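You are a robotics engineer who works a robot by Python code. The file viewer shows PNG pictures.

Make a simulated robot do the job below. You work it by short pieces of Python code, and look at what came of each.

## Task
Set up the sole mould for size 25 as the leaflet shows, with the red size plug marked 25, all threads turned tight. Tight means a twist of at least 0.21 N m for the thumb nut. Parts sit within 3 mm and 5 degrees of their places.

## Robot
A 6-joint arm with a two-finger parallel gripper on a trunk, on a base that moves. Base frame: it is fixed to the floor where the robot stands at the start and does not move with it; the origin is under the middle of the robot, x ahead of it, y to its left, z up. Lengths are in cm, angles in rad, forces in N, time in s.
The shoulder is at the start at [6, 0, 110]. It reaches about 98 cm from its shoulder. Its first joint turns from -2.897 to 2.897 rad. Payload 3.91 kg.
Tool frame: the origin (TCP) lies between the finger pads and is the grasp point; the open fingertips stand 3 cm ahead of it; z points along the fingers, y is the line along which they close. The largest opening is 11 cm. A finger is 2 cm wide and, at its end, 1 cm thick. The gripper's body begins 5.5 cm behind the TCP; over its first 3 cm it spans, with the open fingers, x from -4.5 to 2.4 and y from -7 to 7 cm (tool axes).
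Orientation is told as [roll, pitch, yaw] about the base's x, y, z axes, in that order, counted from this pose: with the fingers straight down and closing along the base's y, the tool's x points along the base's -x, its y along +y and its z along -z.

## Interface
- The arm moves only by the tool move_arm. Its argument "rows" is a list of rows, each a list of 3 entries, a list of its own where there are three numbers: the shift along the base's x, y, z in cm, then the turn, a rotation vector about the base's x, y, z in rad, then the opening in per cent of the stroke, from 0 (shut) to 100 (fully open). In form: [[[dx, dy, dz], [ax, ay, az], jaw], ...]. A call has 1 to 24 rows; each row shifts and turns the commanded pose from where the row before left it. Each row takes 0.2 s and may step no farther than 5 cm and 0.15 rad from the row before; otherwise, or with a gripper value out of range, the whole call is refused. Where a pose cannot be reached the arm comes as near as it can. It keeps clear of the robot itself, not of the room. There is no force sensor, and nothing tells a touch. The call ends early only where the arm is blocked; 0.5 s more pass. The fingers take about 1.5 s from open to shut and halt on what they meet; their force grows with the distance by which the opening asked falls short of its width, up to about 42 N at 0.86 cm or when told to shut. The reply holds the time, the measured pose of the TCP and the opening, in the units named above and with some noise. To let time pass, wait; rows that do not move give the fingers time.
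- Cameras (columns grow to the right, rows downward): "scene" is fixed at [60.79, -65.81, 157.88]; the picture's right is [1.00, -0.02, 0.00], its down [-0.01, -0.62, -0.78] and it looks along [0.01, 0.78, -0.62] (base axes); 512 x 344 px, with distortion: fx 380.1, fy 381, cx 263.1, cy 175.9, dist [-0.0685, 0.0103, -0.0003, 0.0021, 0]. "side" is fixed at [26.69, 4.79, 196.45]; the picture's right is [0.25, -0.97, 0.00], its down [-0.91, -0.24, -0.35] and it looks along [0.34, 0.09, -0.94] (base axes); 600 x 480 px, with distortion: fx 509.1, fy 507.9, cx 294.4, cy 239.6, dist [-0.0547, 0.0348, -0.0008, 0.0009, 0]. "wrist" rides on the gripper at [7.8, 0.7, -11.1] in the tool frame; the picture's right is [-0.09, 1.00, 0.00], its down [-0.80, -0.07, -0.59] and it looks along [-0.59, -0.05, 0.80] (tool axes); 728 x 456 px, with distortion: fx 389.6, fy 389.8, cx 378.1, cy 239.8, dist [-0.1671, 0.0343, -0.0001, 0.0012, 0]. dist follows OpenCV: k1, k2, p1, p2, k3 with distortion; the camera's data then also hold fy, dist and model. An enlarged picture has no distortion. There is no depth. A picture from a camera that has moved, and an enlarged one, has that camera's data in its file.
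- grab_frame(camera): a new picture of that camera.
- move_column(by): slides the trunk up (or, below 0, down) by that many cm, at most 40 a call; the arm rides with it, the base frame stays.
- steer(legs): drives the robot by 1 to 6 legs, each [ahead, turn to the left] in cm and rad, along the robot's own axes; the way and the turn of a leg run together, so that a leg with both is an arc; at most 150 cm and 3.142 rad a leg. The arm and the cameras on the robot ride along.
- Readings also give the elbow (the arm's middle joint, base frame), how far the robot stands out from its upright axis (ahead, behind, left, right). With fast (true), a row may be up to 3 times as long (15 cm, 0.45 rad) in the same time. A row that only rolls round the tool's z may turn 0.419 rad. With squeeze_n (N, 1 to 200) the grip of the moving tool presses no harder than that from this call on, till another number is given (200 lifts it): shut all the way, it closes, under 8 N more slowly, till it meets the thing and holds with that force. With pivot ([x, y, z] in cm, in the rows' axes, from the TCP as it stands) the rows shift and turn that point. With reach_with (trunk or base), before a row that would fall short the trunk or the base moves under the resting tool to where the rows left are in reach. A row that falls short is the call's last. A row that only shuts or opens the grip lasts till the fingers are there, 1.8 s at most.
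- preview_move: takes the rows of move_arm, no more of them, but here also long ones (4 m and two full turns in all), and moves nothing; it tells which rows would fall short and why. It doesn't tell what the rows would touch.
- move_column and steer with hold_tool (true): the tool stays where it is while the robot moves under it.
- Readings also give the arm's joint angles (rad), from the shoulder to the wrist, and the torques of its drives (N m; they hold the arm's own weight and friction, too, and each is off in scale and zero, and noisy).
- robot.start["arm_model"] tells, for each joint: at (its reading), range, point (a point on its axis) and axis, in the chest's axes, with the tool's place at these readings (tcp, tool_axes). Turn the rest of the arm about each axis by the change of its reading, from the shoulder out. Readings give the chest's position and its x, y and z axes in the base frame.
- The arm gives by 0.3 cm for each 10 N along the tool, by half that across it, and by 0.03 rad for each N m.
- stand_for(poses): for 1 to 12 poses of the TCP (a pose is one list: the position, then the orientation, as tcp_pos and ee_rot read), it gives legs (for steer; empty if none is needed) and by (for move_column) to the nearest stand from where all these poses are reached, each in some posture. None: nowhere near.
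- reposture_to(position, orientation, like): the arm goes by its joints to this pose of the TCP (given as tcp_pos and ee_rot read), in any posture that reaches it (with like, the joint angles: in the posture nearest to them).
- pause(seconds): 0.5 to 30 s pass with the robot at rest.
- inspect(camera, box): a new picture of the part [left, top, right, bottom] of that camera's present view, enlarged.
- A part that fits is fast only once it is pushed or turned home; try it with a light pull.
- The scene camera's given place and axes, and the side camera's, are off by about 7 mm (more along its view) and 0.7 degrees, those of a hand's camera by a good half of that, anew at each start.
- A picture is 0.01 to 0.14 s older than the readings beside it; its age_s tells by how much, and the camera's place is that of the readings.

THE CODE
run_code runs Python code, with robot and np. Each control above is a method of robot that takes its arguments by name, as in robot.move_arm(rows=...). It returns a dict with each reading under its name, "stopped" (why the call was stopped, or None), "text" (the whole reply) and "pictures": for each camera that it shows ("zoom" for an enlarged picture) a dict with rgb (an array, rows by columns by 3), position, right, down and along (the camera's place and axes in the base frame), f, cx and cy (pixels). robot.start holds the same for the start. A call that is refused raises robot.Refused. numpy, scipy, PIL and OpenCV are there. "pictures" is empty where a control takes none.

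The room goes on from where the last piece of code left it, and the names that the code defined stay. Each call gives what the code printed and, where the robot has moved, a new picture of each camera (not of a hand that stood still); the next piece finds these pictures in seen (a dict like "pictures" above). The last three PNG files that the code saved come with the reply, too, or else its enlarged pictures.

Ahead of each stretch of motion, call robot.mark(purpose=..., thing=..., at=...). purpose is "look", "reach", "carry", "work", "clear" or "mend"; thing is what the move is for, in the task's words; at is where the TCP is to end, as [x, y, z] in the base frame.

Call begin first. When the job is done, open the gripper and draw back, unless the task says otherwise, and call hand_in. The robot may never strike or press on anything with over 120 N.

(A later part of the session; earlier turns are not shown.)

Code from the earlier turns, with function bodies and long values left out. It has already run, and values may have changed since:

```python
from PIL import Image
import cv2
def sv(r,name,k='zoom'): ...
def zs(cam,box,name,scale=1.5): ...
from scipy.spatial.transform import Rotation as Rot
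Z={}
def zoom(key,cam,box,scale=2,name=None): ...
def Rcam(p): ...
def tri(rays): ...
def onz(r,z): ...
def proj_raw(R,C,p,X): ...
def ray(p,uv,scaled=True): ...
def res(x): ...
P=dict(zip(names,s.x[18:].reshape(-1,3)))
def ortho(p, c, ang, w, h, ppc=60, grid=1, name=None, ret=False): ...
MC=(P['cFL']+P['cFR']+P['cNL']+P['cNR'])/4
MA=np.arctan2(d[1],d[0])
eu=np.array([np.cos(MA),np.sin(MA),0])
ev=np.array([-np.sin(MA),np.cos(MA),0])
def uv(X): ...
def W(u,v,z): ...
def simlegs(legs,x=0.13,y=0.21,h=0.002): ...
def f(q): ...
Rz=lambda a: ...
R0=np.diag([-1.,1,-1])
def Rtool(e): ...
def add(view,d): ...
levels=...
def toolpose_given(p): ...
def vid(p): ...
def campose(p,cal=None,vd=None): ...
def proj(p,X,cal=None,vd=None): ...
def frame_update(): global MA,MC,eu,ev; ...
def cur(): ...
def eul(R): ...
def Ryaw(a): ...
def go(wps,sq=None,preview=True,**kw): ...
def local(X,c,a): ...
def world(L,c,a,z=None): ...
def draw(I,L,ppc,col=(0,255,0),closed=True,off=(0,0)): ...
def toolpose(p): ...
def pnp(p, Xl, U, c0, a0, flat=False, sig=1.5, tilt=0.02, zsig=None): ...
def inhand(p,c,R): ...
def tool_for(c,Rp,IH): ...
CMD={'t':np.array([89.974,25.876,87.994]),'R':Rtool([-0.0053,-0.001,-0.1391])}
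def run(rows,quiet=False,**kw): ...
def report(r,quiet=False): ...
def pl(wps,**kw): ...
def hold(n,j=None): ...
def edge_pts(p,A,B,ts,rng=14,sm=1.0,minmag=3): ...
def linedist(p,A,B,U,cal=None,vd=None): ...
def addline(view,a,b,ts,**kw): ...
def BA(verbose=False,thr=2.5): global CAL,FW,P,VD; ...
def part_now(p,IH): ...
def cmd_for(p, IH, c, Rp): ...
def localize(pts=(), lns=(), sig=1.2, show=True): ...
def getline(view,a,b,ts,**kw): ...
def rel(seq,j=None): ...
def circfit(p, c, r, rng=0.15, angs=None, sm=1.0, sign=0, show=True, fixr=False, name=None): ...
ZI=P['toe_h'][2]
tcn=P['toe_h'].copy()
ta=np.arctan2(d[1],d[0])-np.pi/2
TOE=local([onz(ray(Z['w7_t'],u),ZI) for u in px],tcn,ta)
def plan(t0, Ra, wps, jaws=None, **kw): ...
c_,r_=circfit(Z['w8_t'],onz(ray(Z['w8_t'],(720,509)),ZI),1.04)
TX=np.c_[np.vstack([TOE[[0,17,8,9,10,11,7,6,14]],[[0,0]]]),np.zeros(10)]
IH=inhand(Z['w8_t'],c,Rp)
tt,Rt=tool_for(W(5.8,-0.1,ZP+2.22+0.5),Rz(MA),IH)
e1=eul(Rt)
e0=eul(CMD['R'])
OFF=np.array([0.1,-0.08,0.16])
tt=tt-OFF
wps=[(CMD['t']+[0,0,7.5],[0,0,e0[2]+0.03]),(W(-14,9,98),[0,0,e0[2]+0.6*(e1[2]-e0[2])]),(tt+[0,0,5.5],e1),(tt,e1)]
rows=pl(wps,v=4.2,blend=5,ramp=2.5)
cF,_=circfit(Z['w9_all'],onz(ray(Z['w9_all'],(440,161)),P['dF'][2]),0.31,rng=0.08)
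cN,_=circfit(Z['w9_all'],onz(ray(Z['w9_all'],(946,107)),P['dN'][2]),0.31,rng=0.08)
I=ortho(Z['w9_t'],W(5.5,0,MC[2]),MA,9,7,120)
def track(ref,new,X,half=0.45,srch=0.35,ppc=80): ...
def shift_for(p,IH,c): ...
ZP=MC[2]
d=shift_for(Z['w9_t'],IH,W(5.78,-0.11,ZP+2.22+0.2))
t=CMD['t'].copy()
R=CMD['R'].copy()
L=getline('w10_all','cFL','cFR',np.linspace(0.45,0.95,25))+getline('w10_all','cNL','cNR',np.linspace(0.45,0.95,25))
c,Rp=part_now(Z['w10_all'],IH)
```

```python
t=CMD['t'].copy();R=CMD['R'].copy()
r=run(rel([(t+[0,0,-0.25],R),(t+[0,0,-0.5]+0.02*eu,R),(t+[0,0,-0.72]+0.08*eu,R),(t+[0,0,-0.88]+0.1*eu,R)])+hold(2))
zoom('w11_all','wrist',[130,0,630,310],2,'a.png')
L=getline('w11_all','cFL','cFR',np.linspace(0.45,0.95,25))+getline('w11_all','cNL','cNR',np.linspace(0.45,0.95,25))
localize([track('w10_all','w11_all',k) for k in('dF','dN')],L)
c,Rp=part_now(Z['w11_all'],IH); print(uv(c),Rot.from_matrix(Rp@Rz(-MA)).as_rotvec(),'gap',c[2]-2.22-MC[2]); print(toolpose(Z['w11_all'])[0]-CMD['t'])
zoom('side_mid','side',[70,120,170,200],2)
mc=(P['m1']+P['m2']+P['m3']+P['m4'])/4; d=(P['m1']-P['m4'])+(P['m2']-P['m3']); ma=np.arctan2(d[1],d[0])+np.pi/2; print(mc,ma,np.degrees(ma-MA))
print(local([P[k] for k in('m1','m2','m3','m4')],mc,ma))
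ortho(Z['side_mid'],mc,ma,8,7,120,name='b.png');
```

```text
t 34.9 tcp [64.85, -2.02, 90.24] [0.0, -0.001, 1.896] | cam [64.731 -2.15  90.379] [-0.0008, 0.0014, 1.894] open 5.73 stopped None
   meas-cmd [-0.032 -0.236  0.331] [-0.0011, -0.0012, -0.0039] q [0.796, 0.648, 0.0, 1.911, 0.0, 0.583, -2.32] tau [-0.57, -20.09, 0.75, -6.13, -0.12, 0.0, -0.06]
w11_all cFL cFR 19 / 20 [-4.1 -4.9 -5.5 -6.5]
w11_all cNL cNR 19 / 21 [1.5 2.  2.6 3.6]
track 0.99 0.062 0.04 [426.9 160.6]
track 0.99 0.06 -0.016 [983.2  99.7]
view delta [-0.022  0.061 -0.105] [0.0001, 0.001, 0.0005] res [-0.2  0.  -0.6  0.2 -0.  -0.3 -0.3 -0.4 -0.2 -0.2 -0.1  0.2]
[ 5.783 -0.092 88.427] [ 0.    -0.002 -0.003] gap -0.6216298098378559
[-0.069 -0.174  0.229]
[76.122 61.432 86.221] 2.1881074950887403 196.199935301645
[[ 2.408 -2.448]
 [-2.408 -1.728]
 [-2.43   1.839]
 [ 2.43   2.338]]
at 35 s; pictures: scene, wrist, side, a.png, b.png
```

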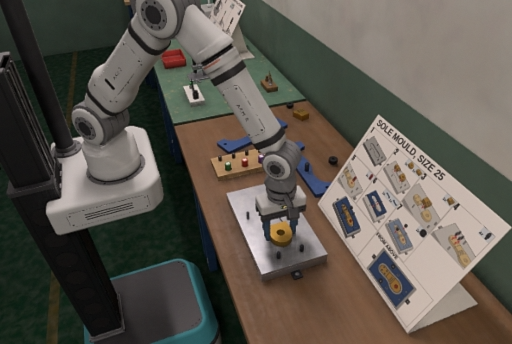

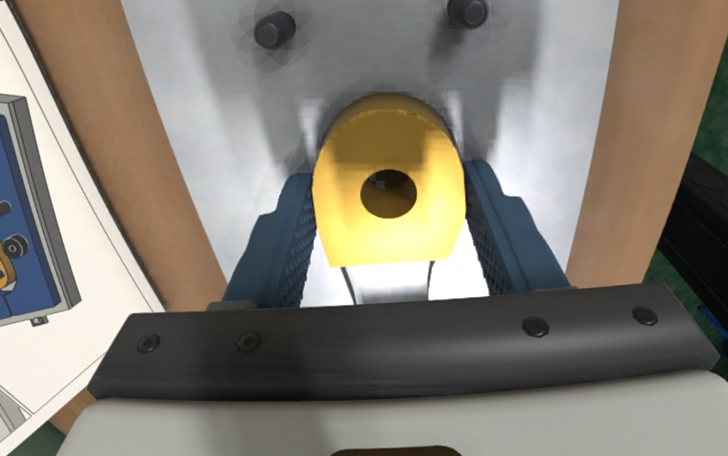

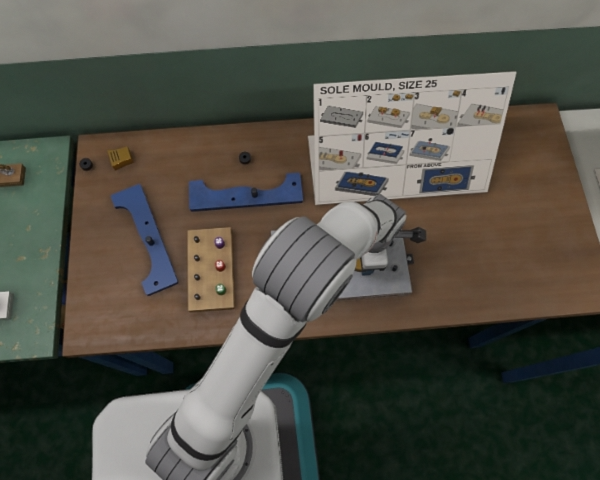

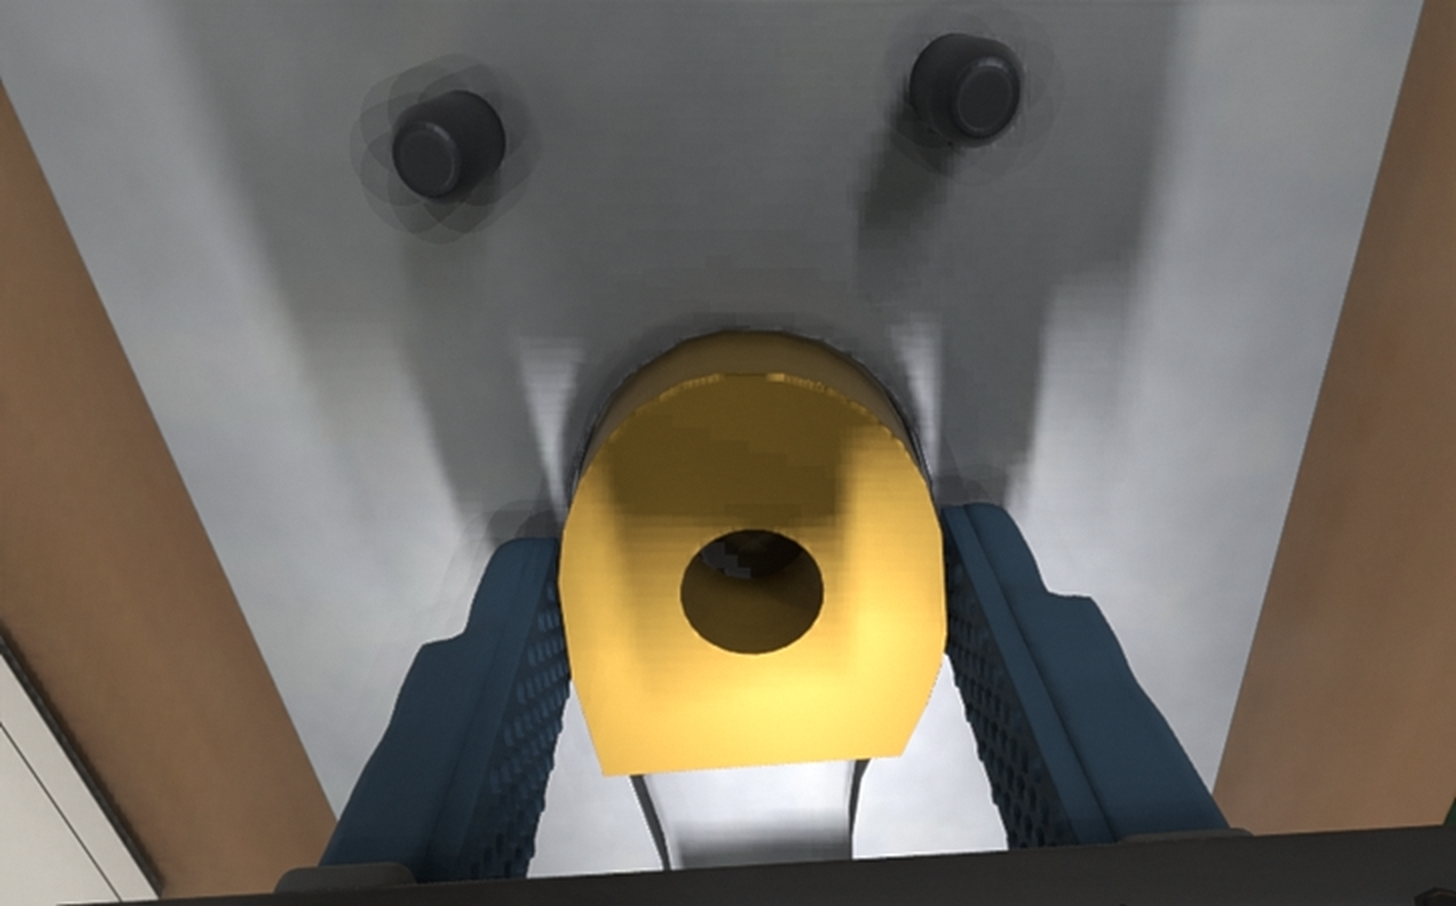

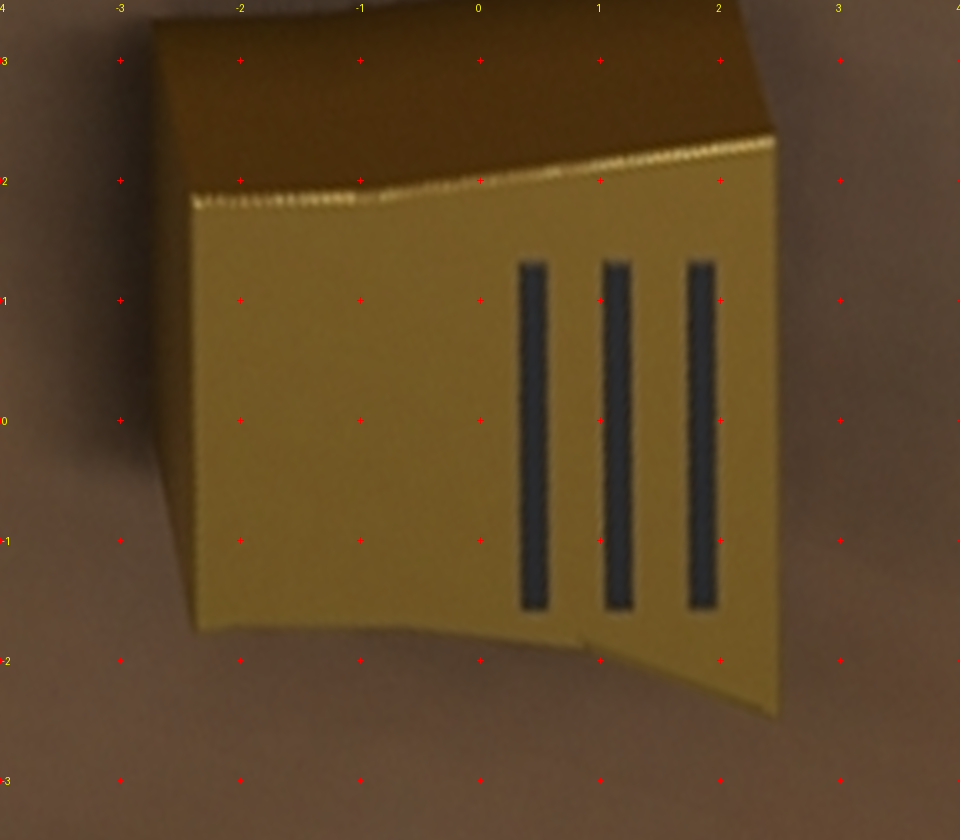

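```python
TOE_AT=uv(c)
robot.mark(purpose='clear',thing='toe insert',at=(CMD['t']+[0,0,4]).tolist())
run([[[0,0,0],[0,0,0],63]],quiet=True)
g=world([[-1.3,0.09]],mc,ma)[0]
e0=eul(CMD['R'])
rows=pl([(CMD['t']+[0,0,7],[0,0,e0[2]]),([g[0]-1,g[1]-3,96.5],[0,0,ma]),([g[0],g[1],92.3],[0,0,ma])],blend=5,v=4.5,jaws=[(0.5,52)])
print(len(rows),robot.preview_move(rows=rows)['text'])
robot.mark(purpose='reach',thing='middle insert',at=[float(g[0]),float(g[1]),88.0])
r=run(rows+hold(2,52))
zoom('w12_m','wrist',[270,30,510,220],2,'a.png');zoom('w12_all','wrist',[100,0,650,320],2,'b.png');zoom('side12','side',[285,225,405,300],2,'c.png');
```

```text
18 every row is in reach
t 40.0 tcp [77.1, 60.48, 92.37] [0.001, -0.002, 2.19] | cam [77.04  60.331 92.469] [0.0017, -0.0012, 2.1891] open 5.71 stopped None
   meas-cmd [0.238 0.011 0.168] [0.0, 0.0021, 0.001] q [-0.246, 1.07, 0.0, 0.956, 0.002, 1.115, -1.573] tau [-0.31, -25.67, 0.38, -7.83, -0.02, -0.12, -0.15]
at 40 s; pictures: scene, wrist, side, a.png, b.png, c.png
```

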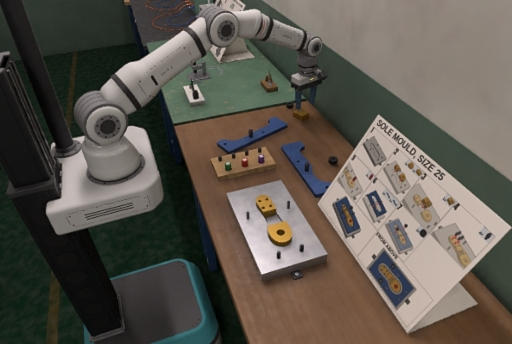

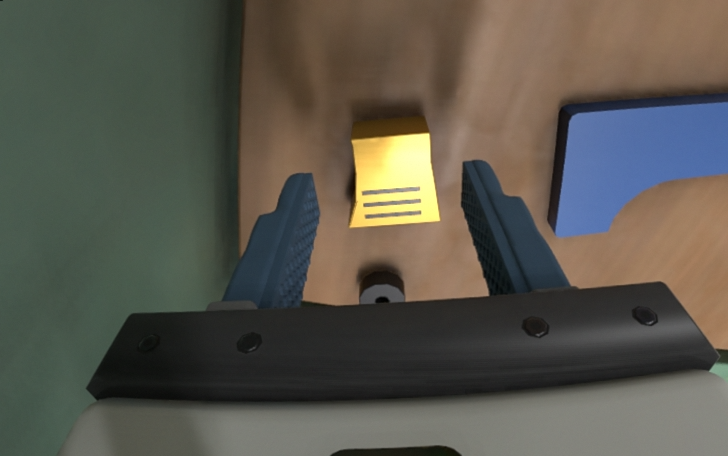

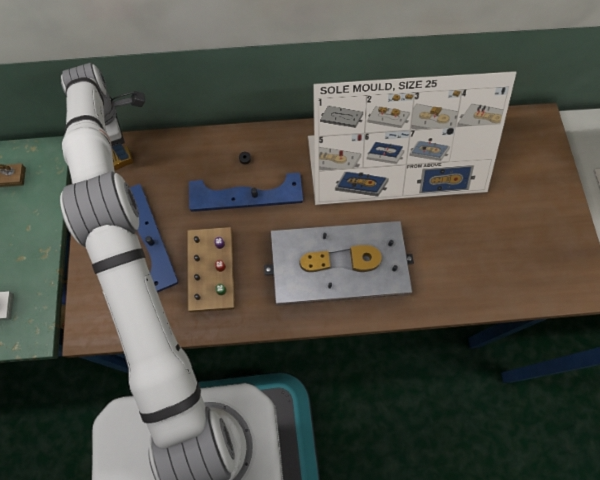

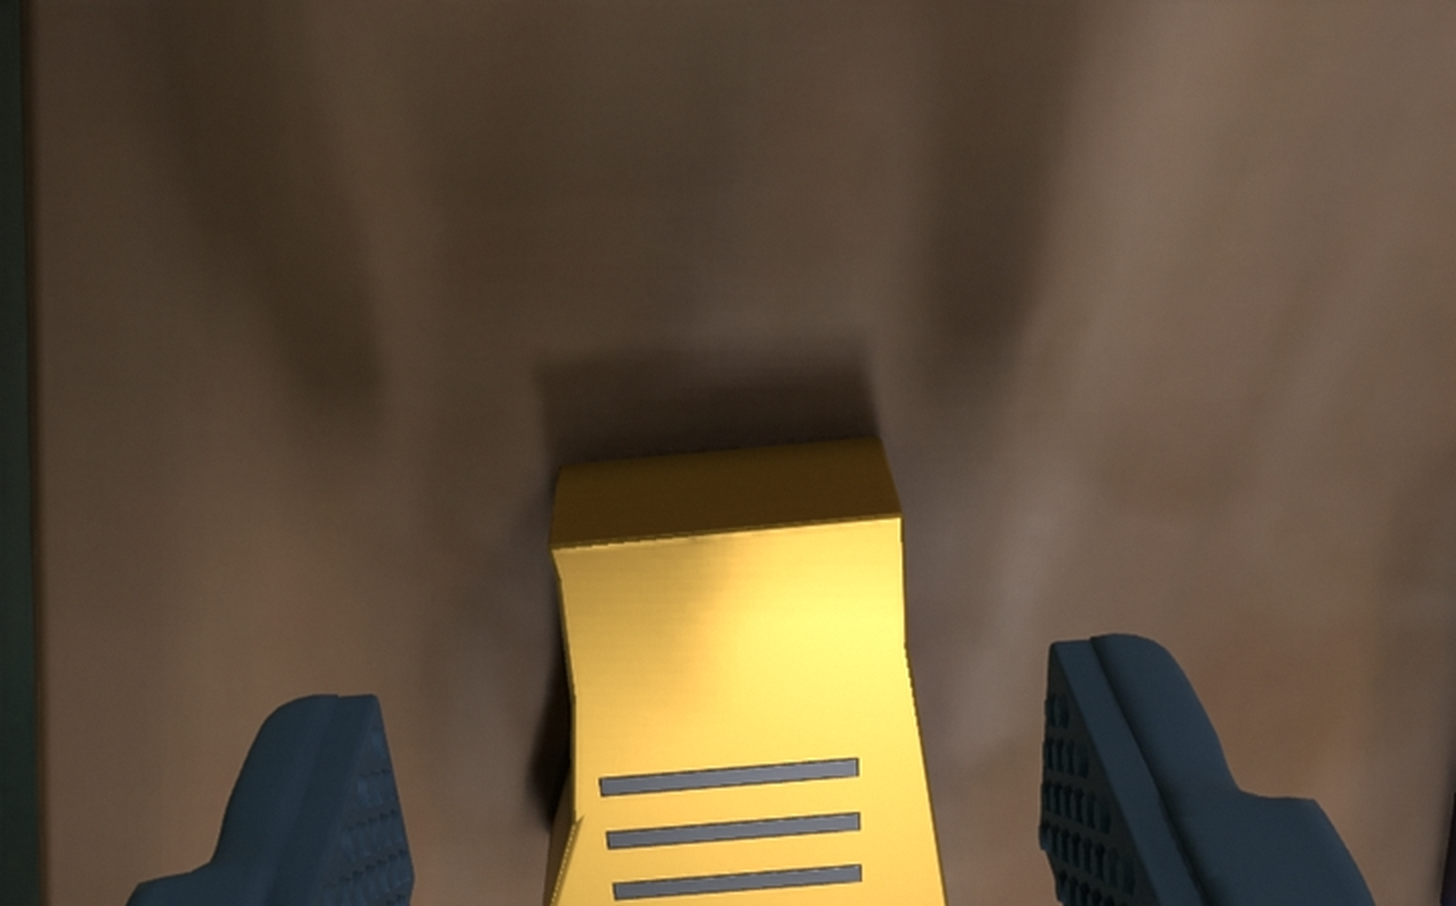

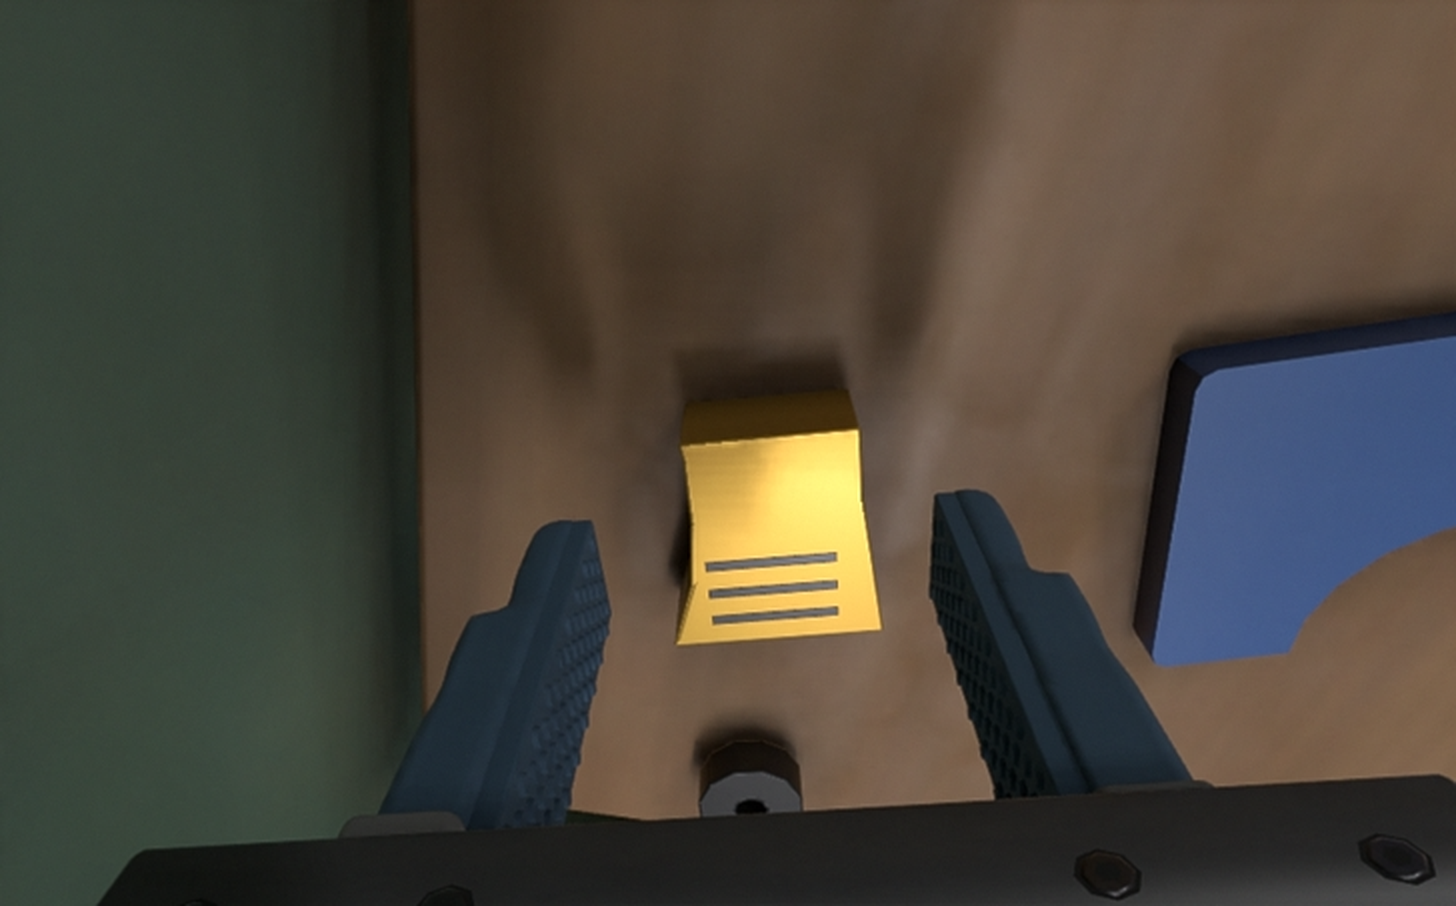

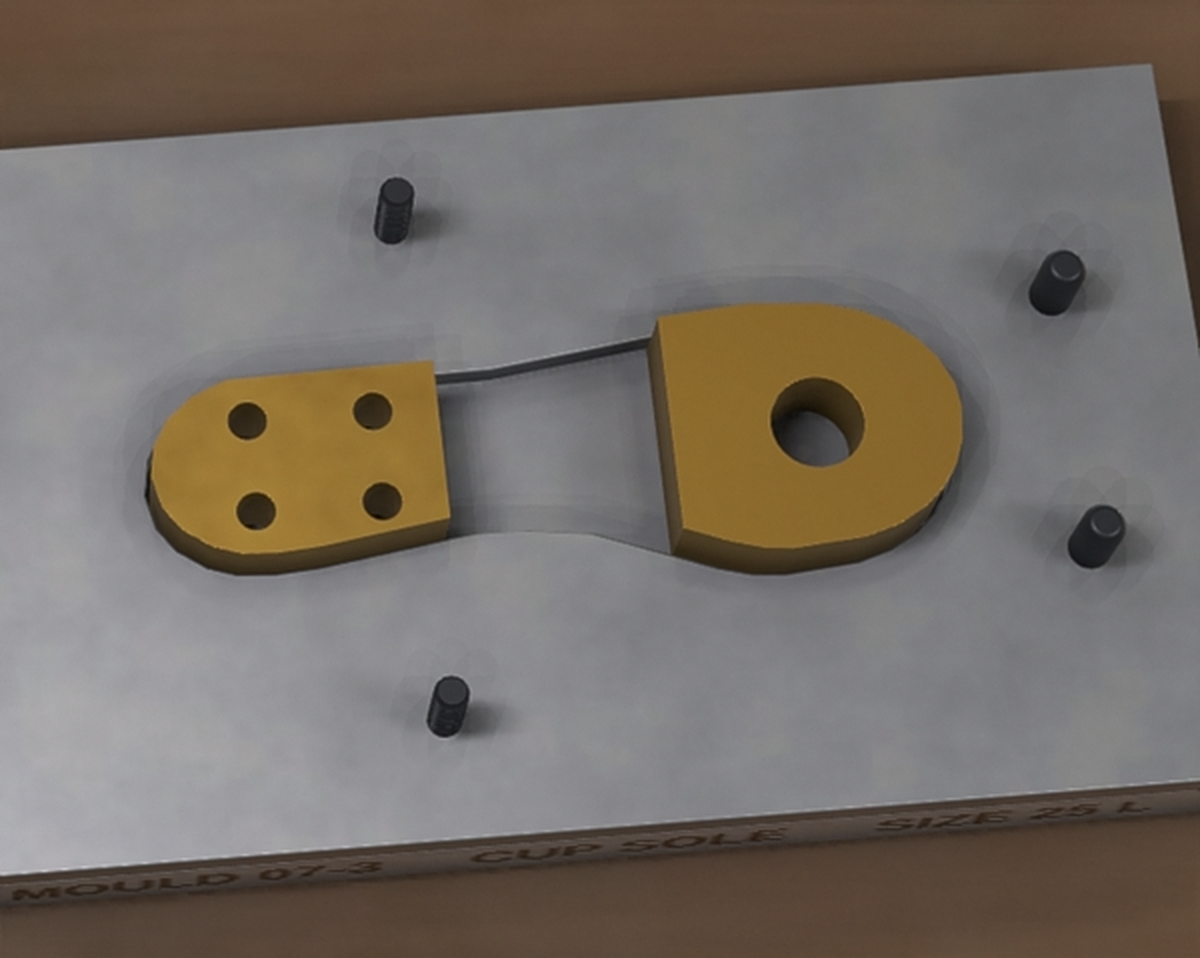

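```python
zoom('w12_m','wrist',[300,105,490,240],2,'a.png')
zoom('sc12','scene',[240,185,315,265],2.5,'b.png')
print({k:proj(Z['w12_m'],P[k])[0].round(0).tolist() for k in ('m1','m2','m3','m4','m3b')})
```

```text
{'m1': [416.0, 812.0], 'm2': [429.0, 234.0], 'm3': [945.0, 189.0], 'm4': [1011.0, 773.0], 'm3b': [917.0, 81.0]}
at 40 s; pictures: a.png, b.png
```

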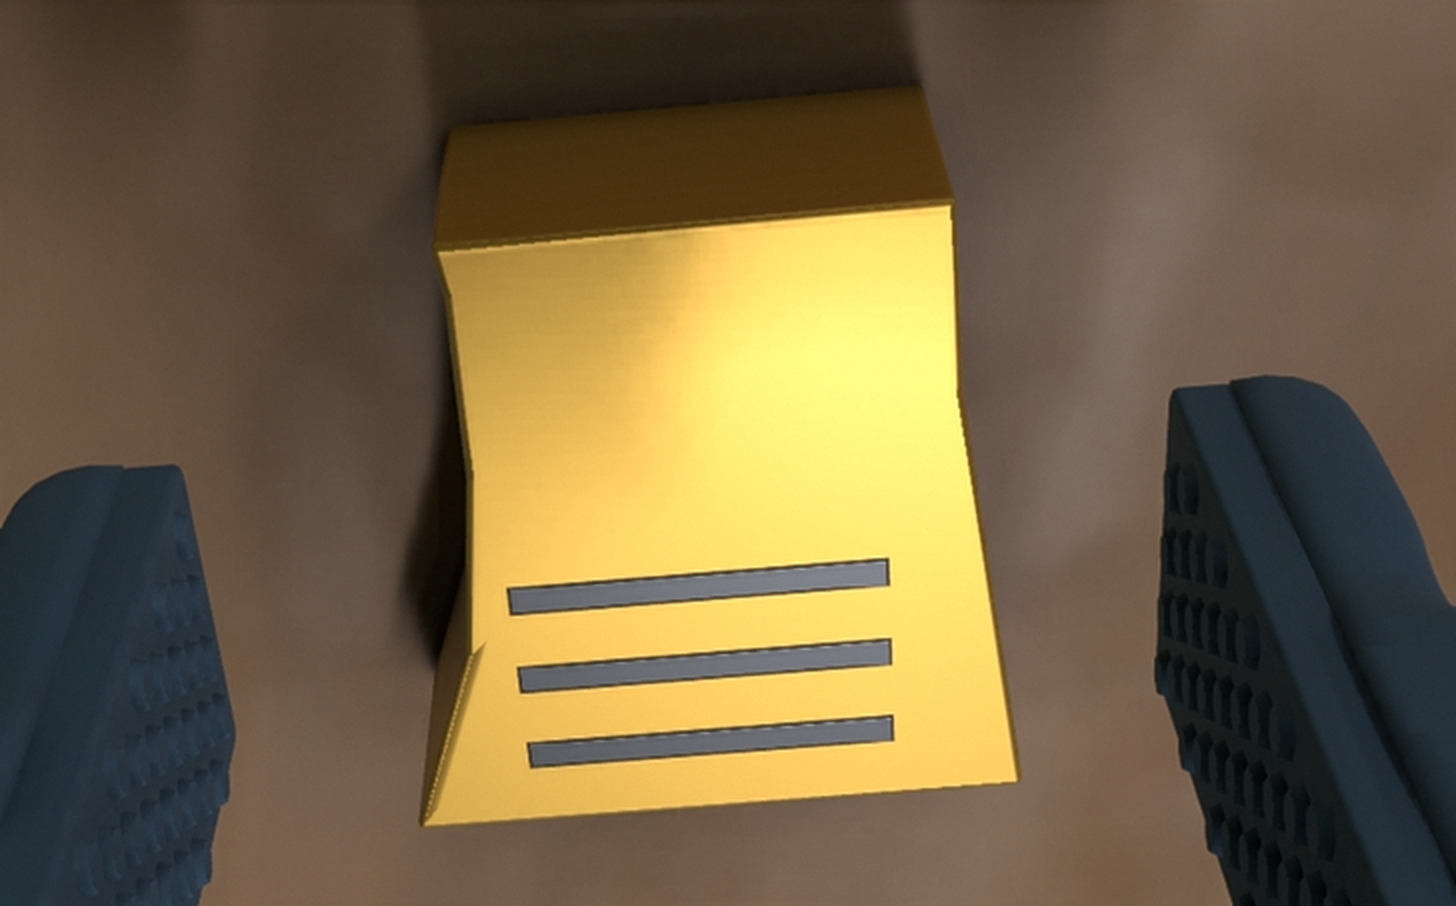

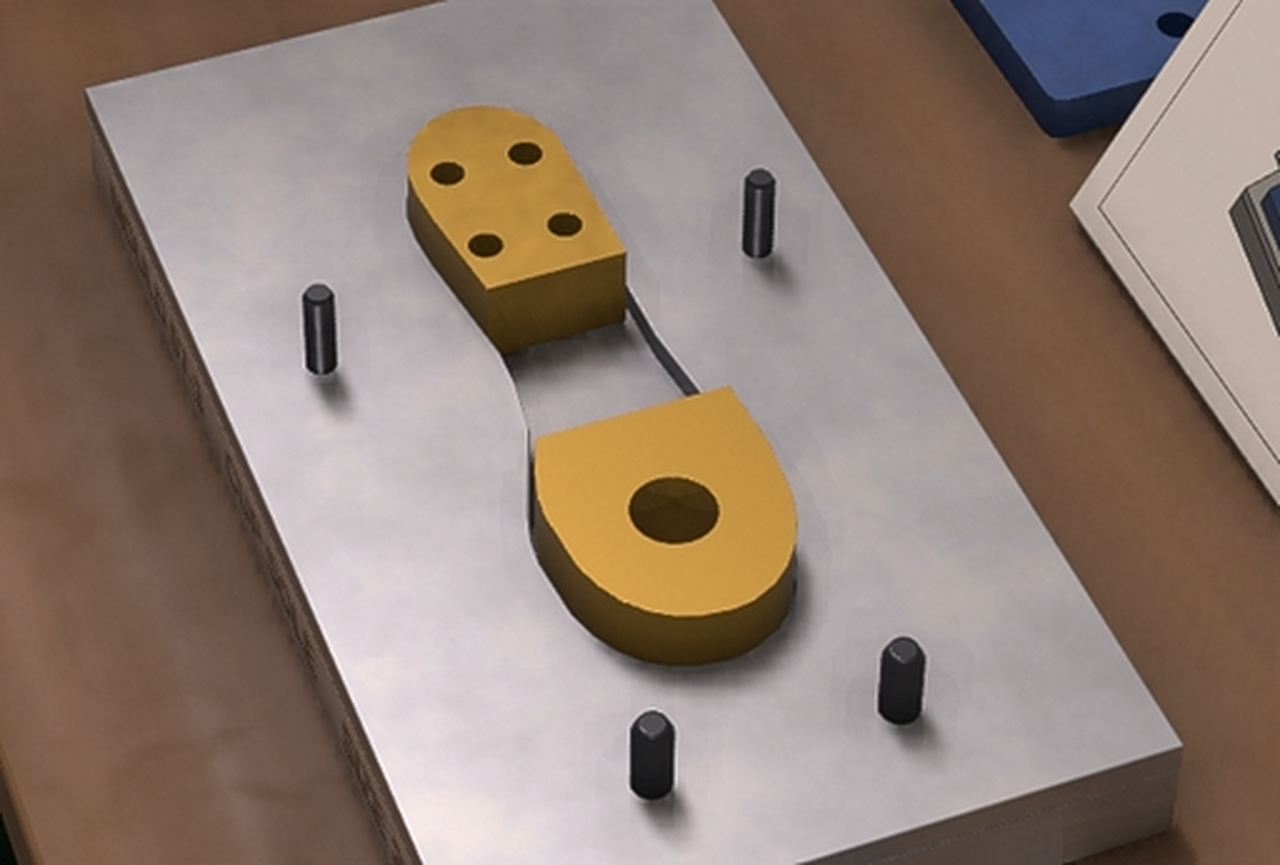

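```python
add('w12_m',{'m1':(420,827),'m2':(434,246),'m3':(956,200),'m4':(1021,782),'m3b':(920,86),'m2b':(451,128)}); Z['w12_m']['sig']=2.5
P['m2b']=P['m2']-[0,0,2.2]; levels[8].append('m2b')
add('side12',{'HA':(372,411),'HB':(382,501),'HC':(247,420),'HD':(256,511),'HcA':(433,361),'HcB':(448,519),'Tc1':(659,318),'Tc2':(683,528),'Th':(817,422),'sF':(397,189),'sN':(452,688),'dF':(1066,264),'dN':(1107,519),'cFR':(1152,64)})
add('sc12',{'HA':(564,224),'HB':(485,245),'HC':(525,153),'HD':(447,173),'HcA':(626,252),'HcB':(487,288),'Tc1':(732,386),'Tc2':(537,436),'Th':(674,510),'sF':(760,177),'sN':(318,293),'dF':(903,649),'dN':(653,724),'cNL':(85,89),'cFR':(1182,746)})
levels.append(['HA','HB','HC','HD','HcA','HcB','Tc1','Tc2','Th'])
BA()
for k in levels[-1]: print(k,uv(P[k]))
mc=(P['m1']+P['m2']+P['m3']+P['m4'])/4; d=(P['m1']-P['m4'])+(P['m2']-P['m3']); ma=np.arctan2(d[1],d[0])+np.pi/2; print(mc,ma)
MID=local([P[k] for k in('m1','m2','m3','m4')],mc,ma); print(MID,P['m3'][2]-P['m3b'][2])
MIDO=local([onz(ray(Z['w12_m'],u),mc[2]) for u in [(420,827),(469,652),(468,473),(447,292),(434,246),(956,200),(962,398),(1021,782)]],mc,ma); print(MIDO)
STR=local([onz(ray(Z['w12_m'],u),mc[2]+0.02) for u in [(508,589),(888,558),(531,768),(893,741)]],mc,ma); print(STR)
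off=toolpose(Z['w12_m'])[0]-CMD['t']; print(off)
ZT=P['m3b'][2]
g=world([[-1.3,0.09]],mc,ma)[0]
tg=np.array([g[0],g[1],ZT+4.0])-off
rows=pl([(tg+[0,0,2.5],CMD['R']),(tg,CMD['R'])],v=2.0)+hold(1)+[[[0,0,0],[0,0,0],0]]
r=run(rows)
zoom('w13_m','wrist',[290,140,500,300],2,'a.png');
```

```text
cost 81.1 n 466 p 211 fw 0.974
wrist cal [-0.42   -0.1147  0.5865  0.0009 -0.0003  0.0026] sd [0.0238 0.0275 0.0392 0.0013 0.0011 0.001 ] sd pt0 [0.0346 0.0345 0.0528]
  view [ 36.15   3.32 124.51] [-0.0309  0.0787  0.0147  0.0004  0.0007 -0.0005]
  view [ 45.43  33.04 124.46] [-0.0201 -0.0143  0.0266 -0.0014  0.0007  0.0011]
  view [ 63.23   1.02 103.28] [ 0.0025 -0.0378 -0.0012  0.0005 -0.0008  0.0008]
  view [ 66.37  -9.94 102.55] [ 0.078   0.0371  0.0246  0.0004 -0.      0.0003]
  view [ 77.36  38.4  103.78] [ 0.0055  0.0573  0.087   0.0027  0.0004 -0.0013]
  view [ 81.03  53.58 103.61] [ 0.0207 -0.0116 -0.0566 -0.0005 -0.0001 -0.0004]
  view [ 82.43  26.87 103.83] [-0.0306 -0.0554 -0.0063 -0.0009  0.0003  0.0003]
m1 [76.693 64.815 86.279] {'scene_p2': [-0.3, -2.8]}
m4b [72.786 62.03  84.017] {'w7_r': [0.8, 2.6]}
plate 29.956 16.927 [62.985  3.067 86.859] -1.235939438976668 {'sF': [-3.0, 5.786, 89.348], 'sN': [-3.006, -5.791, 89.362], 'dF': [11.777, 2.994, 88.866], 'dN': [11.777, -2.974, 88.866]}
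HA [-4.013  0.942 88.483]
HB [-4.    -1.158 88.482]
HC [-6.804  0.949 88.484]
HD [-6.798 -1.165 88.484]
HcA [-2.536  2.01  88.482]
HcB [-2.577 -1.659 88.478]
Tc1 [ 2.624  2.654 88.479]
Tc2 [ 2.55  -2.272 88.483]
Th [ 5.825 -0.094 88.479]
[76.09  61.413 86.282] 2.193017617713691
[[ 2.413 -2.472]
 [-2.413 -1.724]
 [-2.424  1.86 ]
 [ 2.424  2.335]] 2.267471046300983
[[ 2.429 -2.478]
 [ 0.84  -1.884]
 [-0.668 -1.705]
 [-2.069 -1.679]
 [-2.41  -1.725]
 [-2.418  1.867]
 [-0.943  1.898]
 [ 2.422  2.342]]
[[ 0.308 -1.521]
 [ 0.298  1.336]
 [ 1.929 -1.524]
 [ 1.93   1.335]]
[ 0.263 -0.004  0.108]
t 42.2 tcp [76.53, 60.25, 88.06] [0.0, -0.002, 2.188] | cam [76.62  60.24  88.003] [-0.0014, 0.001, 2.1893] open 3.71 stopped None
   meas-cmd [ 0.108 -0.069  0.097] [-0.0, -0.0017, 0.0012] q [-0.248, 1.114, 0.0, 0.995, 0.002, 1.033, -1.571] tau [-1.5, -26.31, 0.6, -8.89, -0.05, 0.07, -0.1]
at 42 s; pictures: scene, wrist, side, a.png
```

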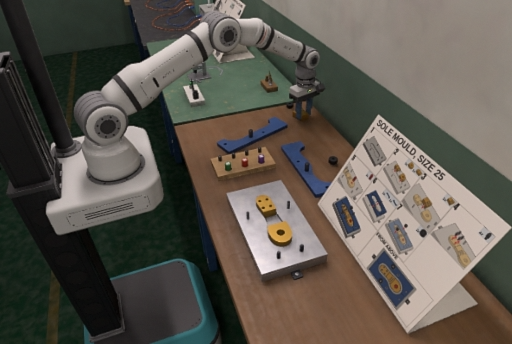

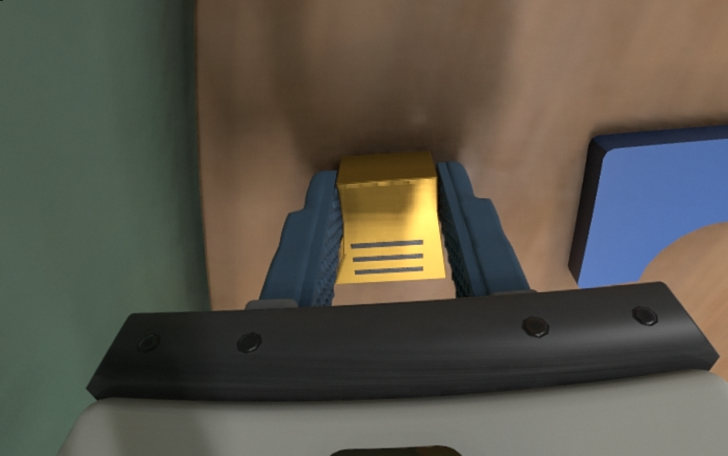

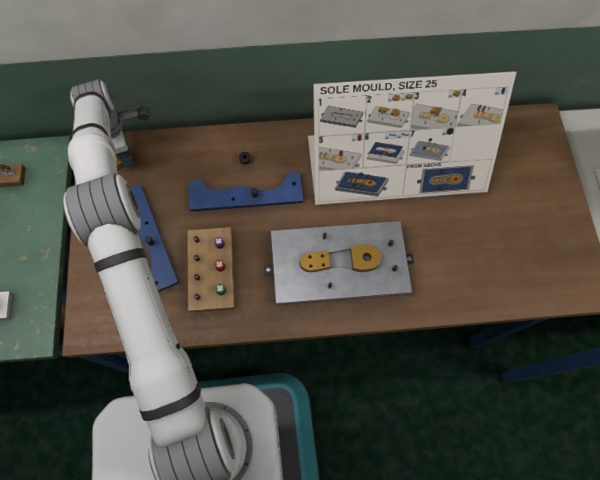

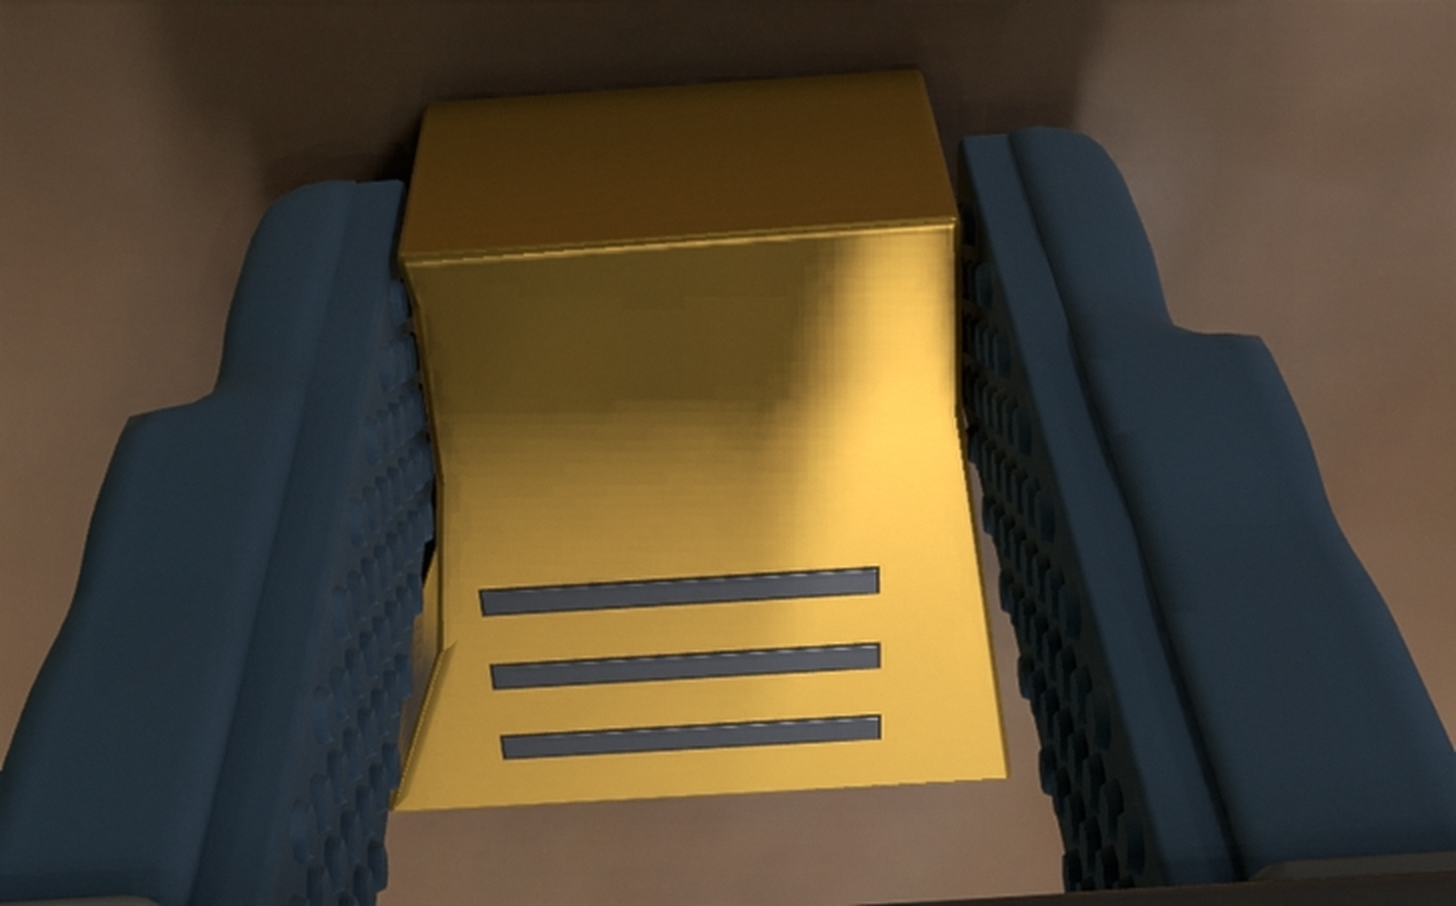

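```python
MX=np.vstack([np.c_[MID,np.full(4,-0.03)],np.c_[MID[[1,2]],[-2.24,-2.24]],np.c_[STR,np.full(4,0.02)]])
c,Rp=pnp(Z['w13_m'],MX,[(390,811),(400,260),(960,218),(1009,778),(428,104),(921,69),(479,590),(879,566),(503,759),(881,739)],mc,ma,tilt=0.003)
IH=inhand(Z['w13_m'],c,Rp); print(IH[0],Rot.from_matrix(R0@IH[1]).as_euler('xyz'))
I=ortho(Z['w1_a'],W(0,0,MC[2]),MA,8,7,120);I2=ortho(Z['side_base2'],W(0,0,MC[2]),MA,8,7,120)
for J in (I,I2): draw(J,MIDO+[0.015,0.22],120)
Image.fromarray(np.hstack([I,I2])).save('c.png')
ZH=P['HA'][2]
tt,Rt=tool_for(W(0.015,0.22,ZH+2.24+0.6),Rz(MA),IH); e1=eul(Rt); e0=eul(CMD['R']); print(tt,e1,e0)
OFF=np.array([0.03,-0.17,0.15]); tt=tt-OFF; e1[:2]=0
dy=e1[2]-e0[2]
wps=[(CMD['t']+[0,0,6],[0,0,e0[2]+0.06*dy]),(W(-22,11,99),[0,0,e0[2]+0.55*dy]),(tt+[0,0,5.5],[0,0,e1[2]-0.06*dy]),(tt,e1)]
rows=pl(wps,v=4.2,w=0.149,blend=5,ramp=1.5); print(len(rows),robot.preview_move(rows=rows[:24])['text'])
print(np.array([[np.linalg.norm(a),np.linalg.norm(b)] for a,b,j in rows]).T)
```

```text
pnp c [75.934 61.419 86.299] tilt [-0.0044, -0.0044] yaw 2.1786 maxres px 5.3549999999999995
[-1.361 -0.122  1.704] [ 0.     0.005 -0.011]
[62.849  4.455 93.019] [-0.    -0.005 -1.225] [-0.    -0.     2.188]
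25 every row is in reach
[[1.357 3.474 2.621 2.903 3.006 3.006 3.006 3.006 3.006 3.006 3.006 3.006 2.916 2.752 2.624 2.527 2.504 2.504 2.504 2.504 2.501 2.365 2.137 3.063 1.293]
 [0.046 0.142 0.144 0.144 0.144 0.144 0.144 0.144 0.144 0.144 0.144 0.144 0.144 0.144 0.144 0.144 0.144 0.144 0.144 0.144 0.144 0.144 0.144 0.144 0.048]]
at 42 s; pictures: scene, wrist, side, c.png
```

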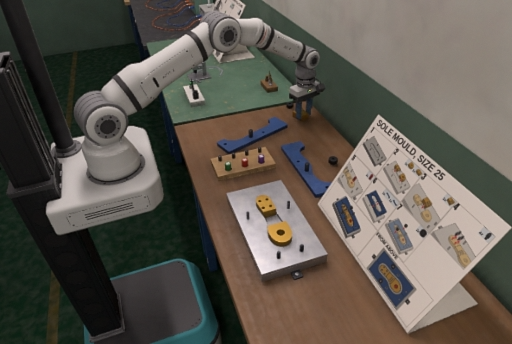

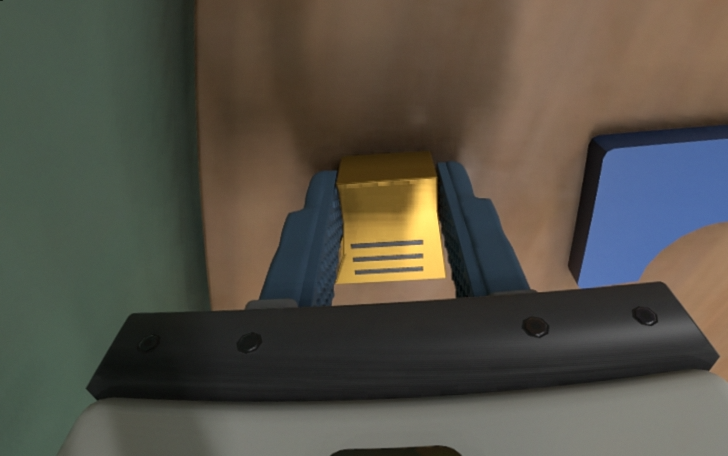

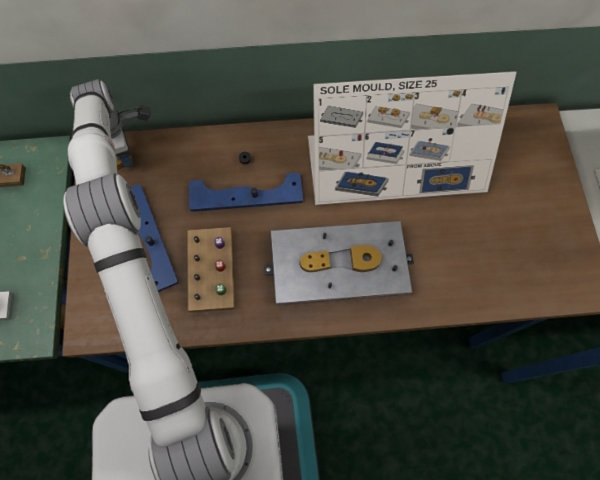

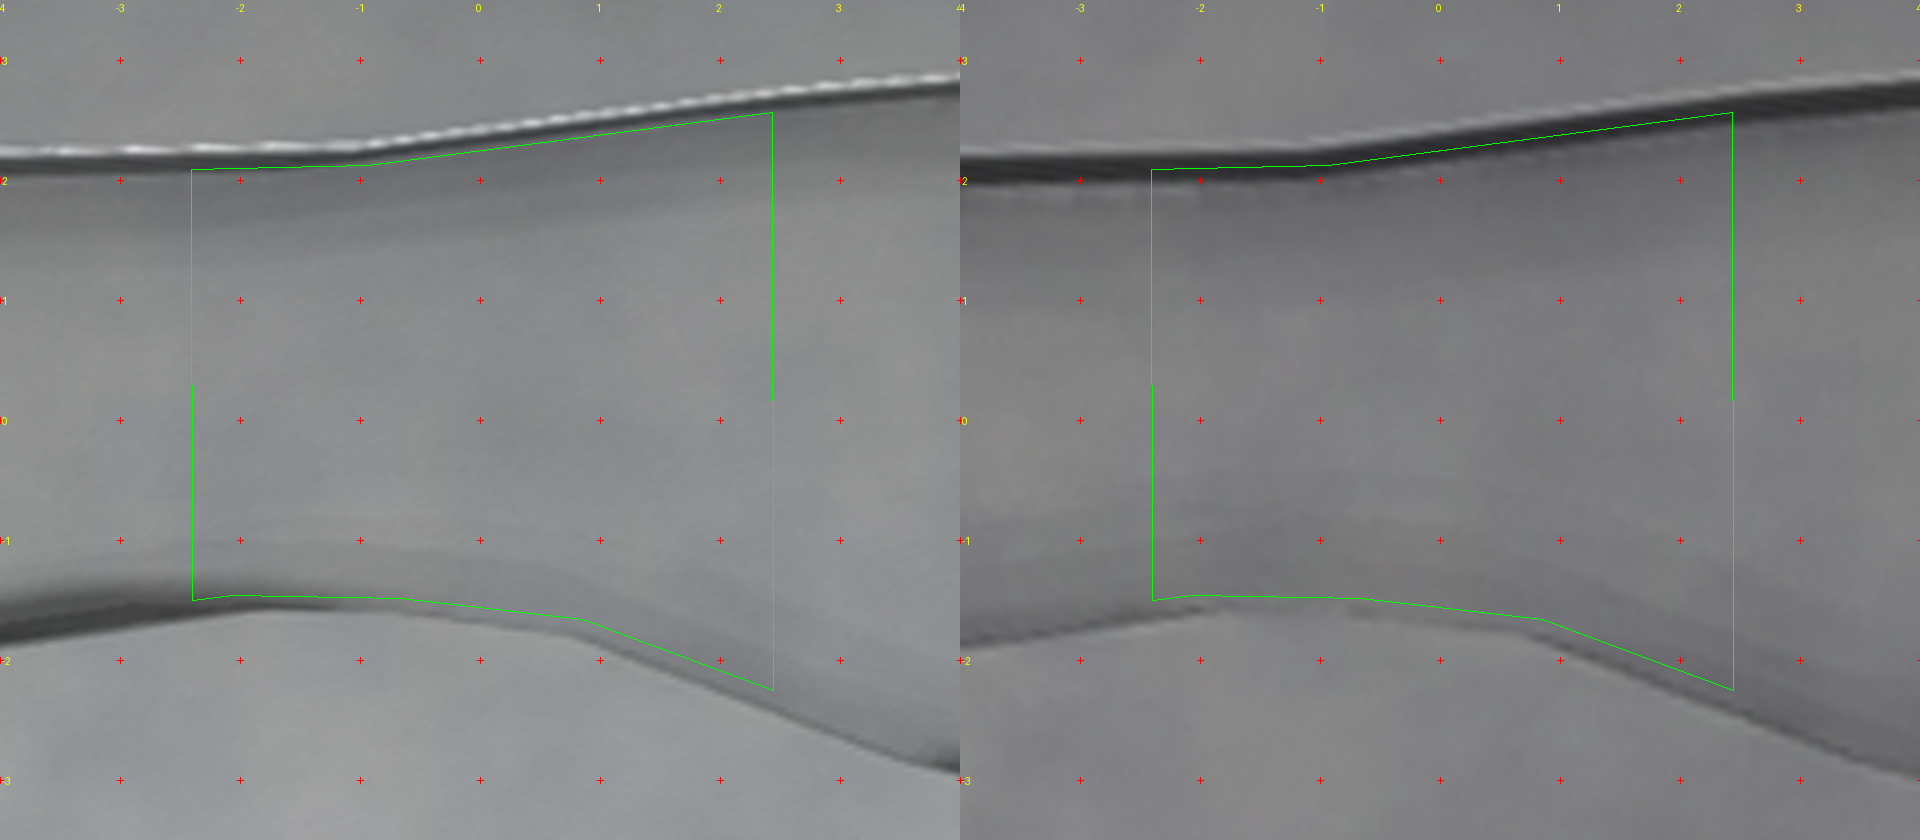

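```python
rows=pl(wps,v=4.5,w=0.1495,blend=5,ramp=1.0); print(len(rows),np.array([[np.linalg.norm(a),np.linalg.norm(b)] for a,b,j in rows]).T)
if len(rows)>24: rows=pl(wps,v=4.2,w=0.149,blend=5,ramp=1.5)
robot.mark(purpose='carry',thing='middle insert',at=[float(tt[0]),float(tt[1]),90.2])
r=run(rows+hold(2))
zoom('w14_all','wrist',[130,0,630,310],2,'a.png');zoom('w14_m','wrist',[290,20,500,290],2,'b.png');
```

```text
24 [[2.174 3.226 2.747 3.045 3.09  3.09  3.09  3.09  3.09  3.09  3.09  3.066 2.903 2.752 2.632 2.575 2.573 2.573 2.573 2.573 2.487 2.235 2.768 1.993]
 [0.074 0.148 0.148 0.148 0.148 0.148 0.148 0.148 0.148 0.148 0.148 0.148 0.148 0.148 0.148 0.148 0.148 0.148 0.148 0.148 0.148 0.148 0.148 0.074]]
t 47.5 tcp [62.72, 4.68, 92.84] [0.0, -0.001, -1.219] | cam [62.729  4.759 92.818] [-0.0011, 0.0004, -1.2213] open 3.67 stopped None
   meas-cmd [-0.09   0.133 -0.052] [-0.0, 0.0012, 0.004] q [0.681, 0.531, 0.0, 2.051, -0.003, 0.56, 0.913] tau [-0.04, -18.06, 0.34, -6.47, -0.14, 0.02, -0.05]
t 48.0 tcp [62.71, 4.65, 92.83] [0.001, -0.001, -1.219] | cam [62.719  4.734 92.801] [0.0015, 0.001, -1.2219] open 3.67 stopped None
   meas-cmd [-0.1    0.109 -0.068] [0.0015, -0.0011, 0.0034] q [0.682, 0.529, 0.0, 2.053, 0.0, 0.559, 0.909] tau [-0.51, -18.51, 0.03, -6.22, -0.01, -0.03, -0.18]
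at 48 s; pictures: scene, wrist, side, a.png, b.png
```

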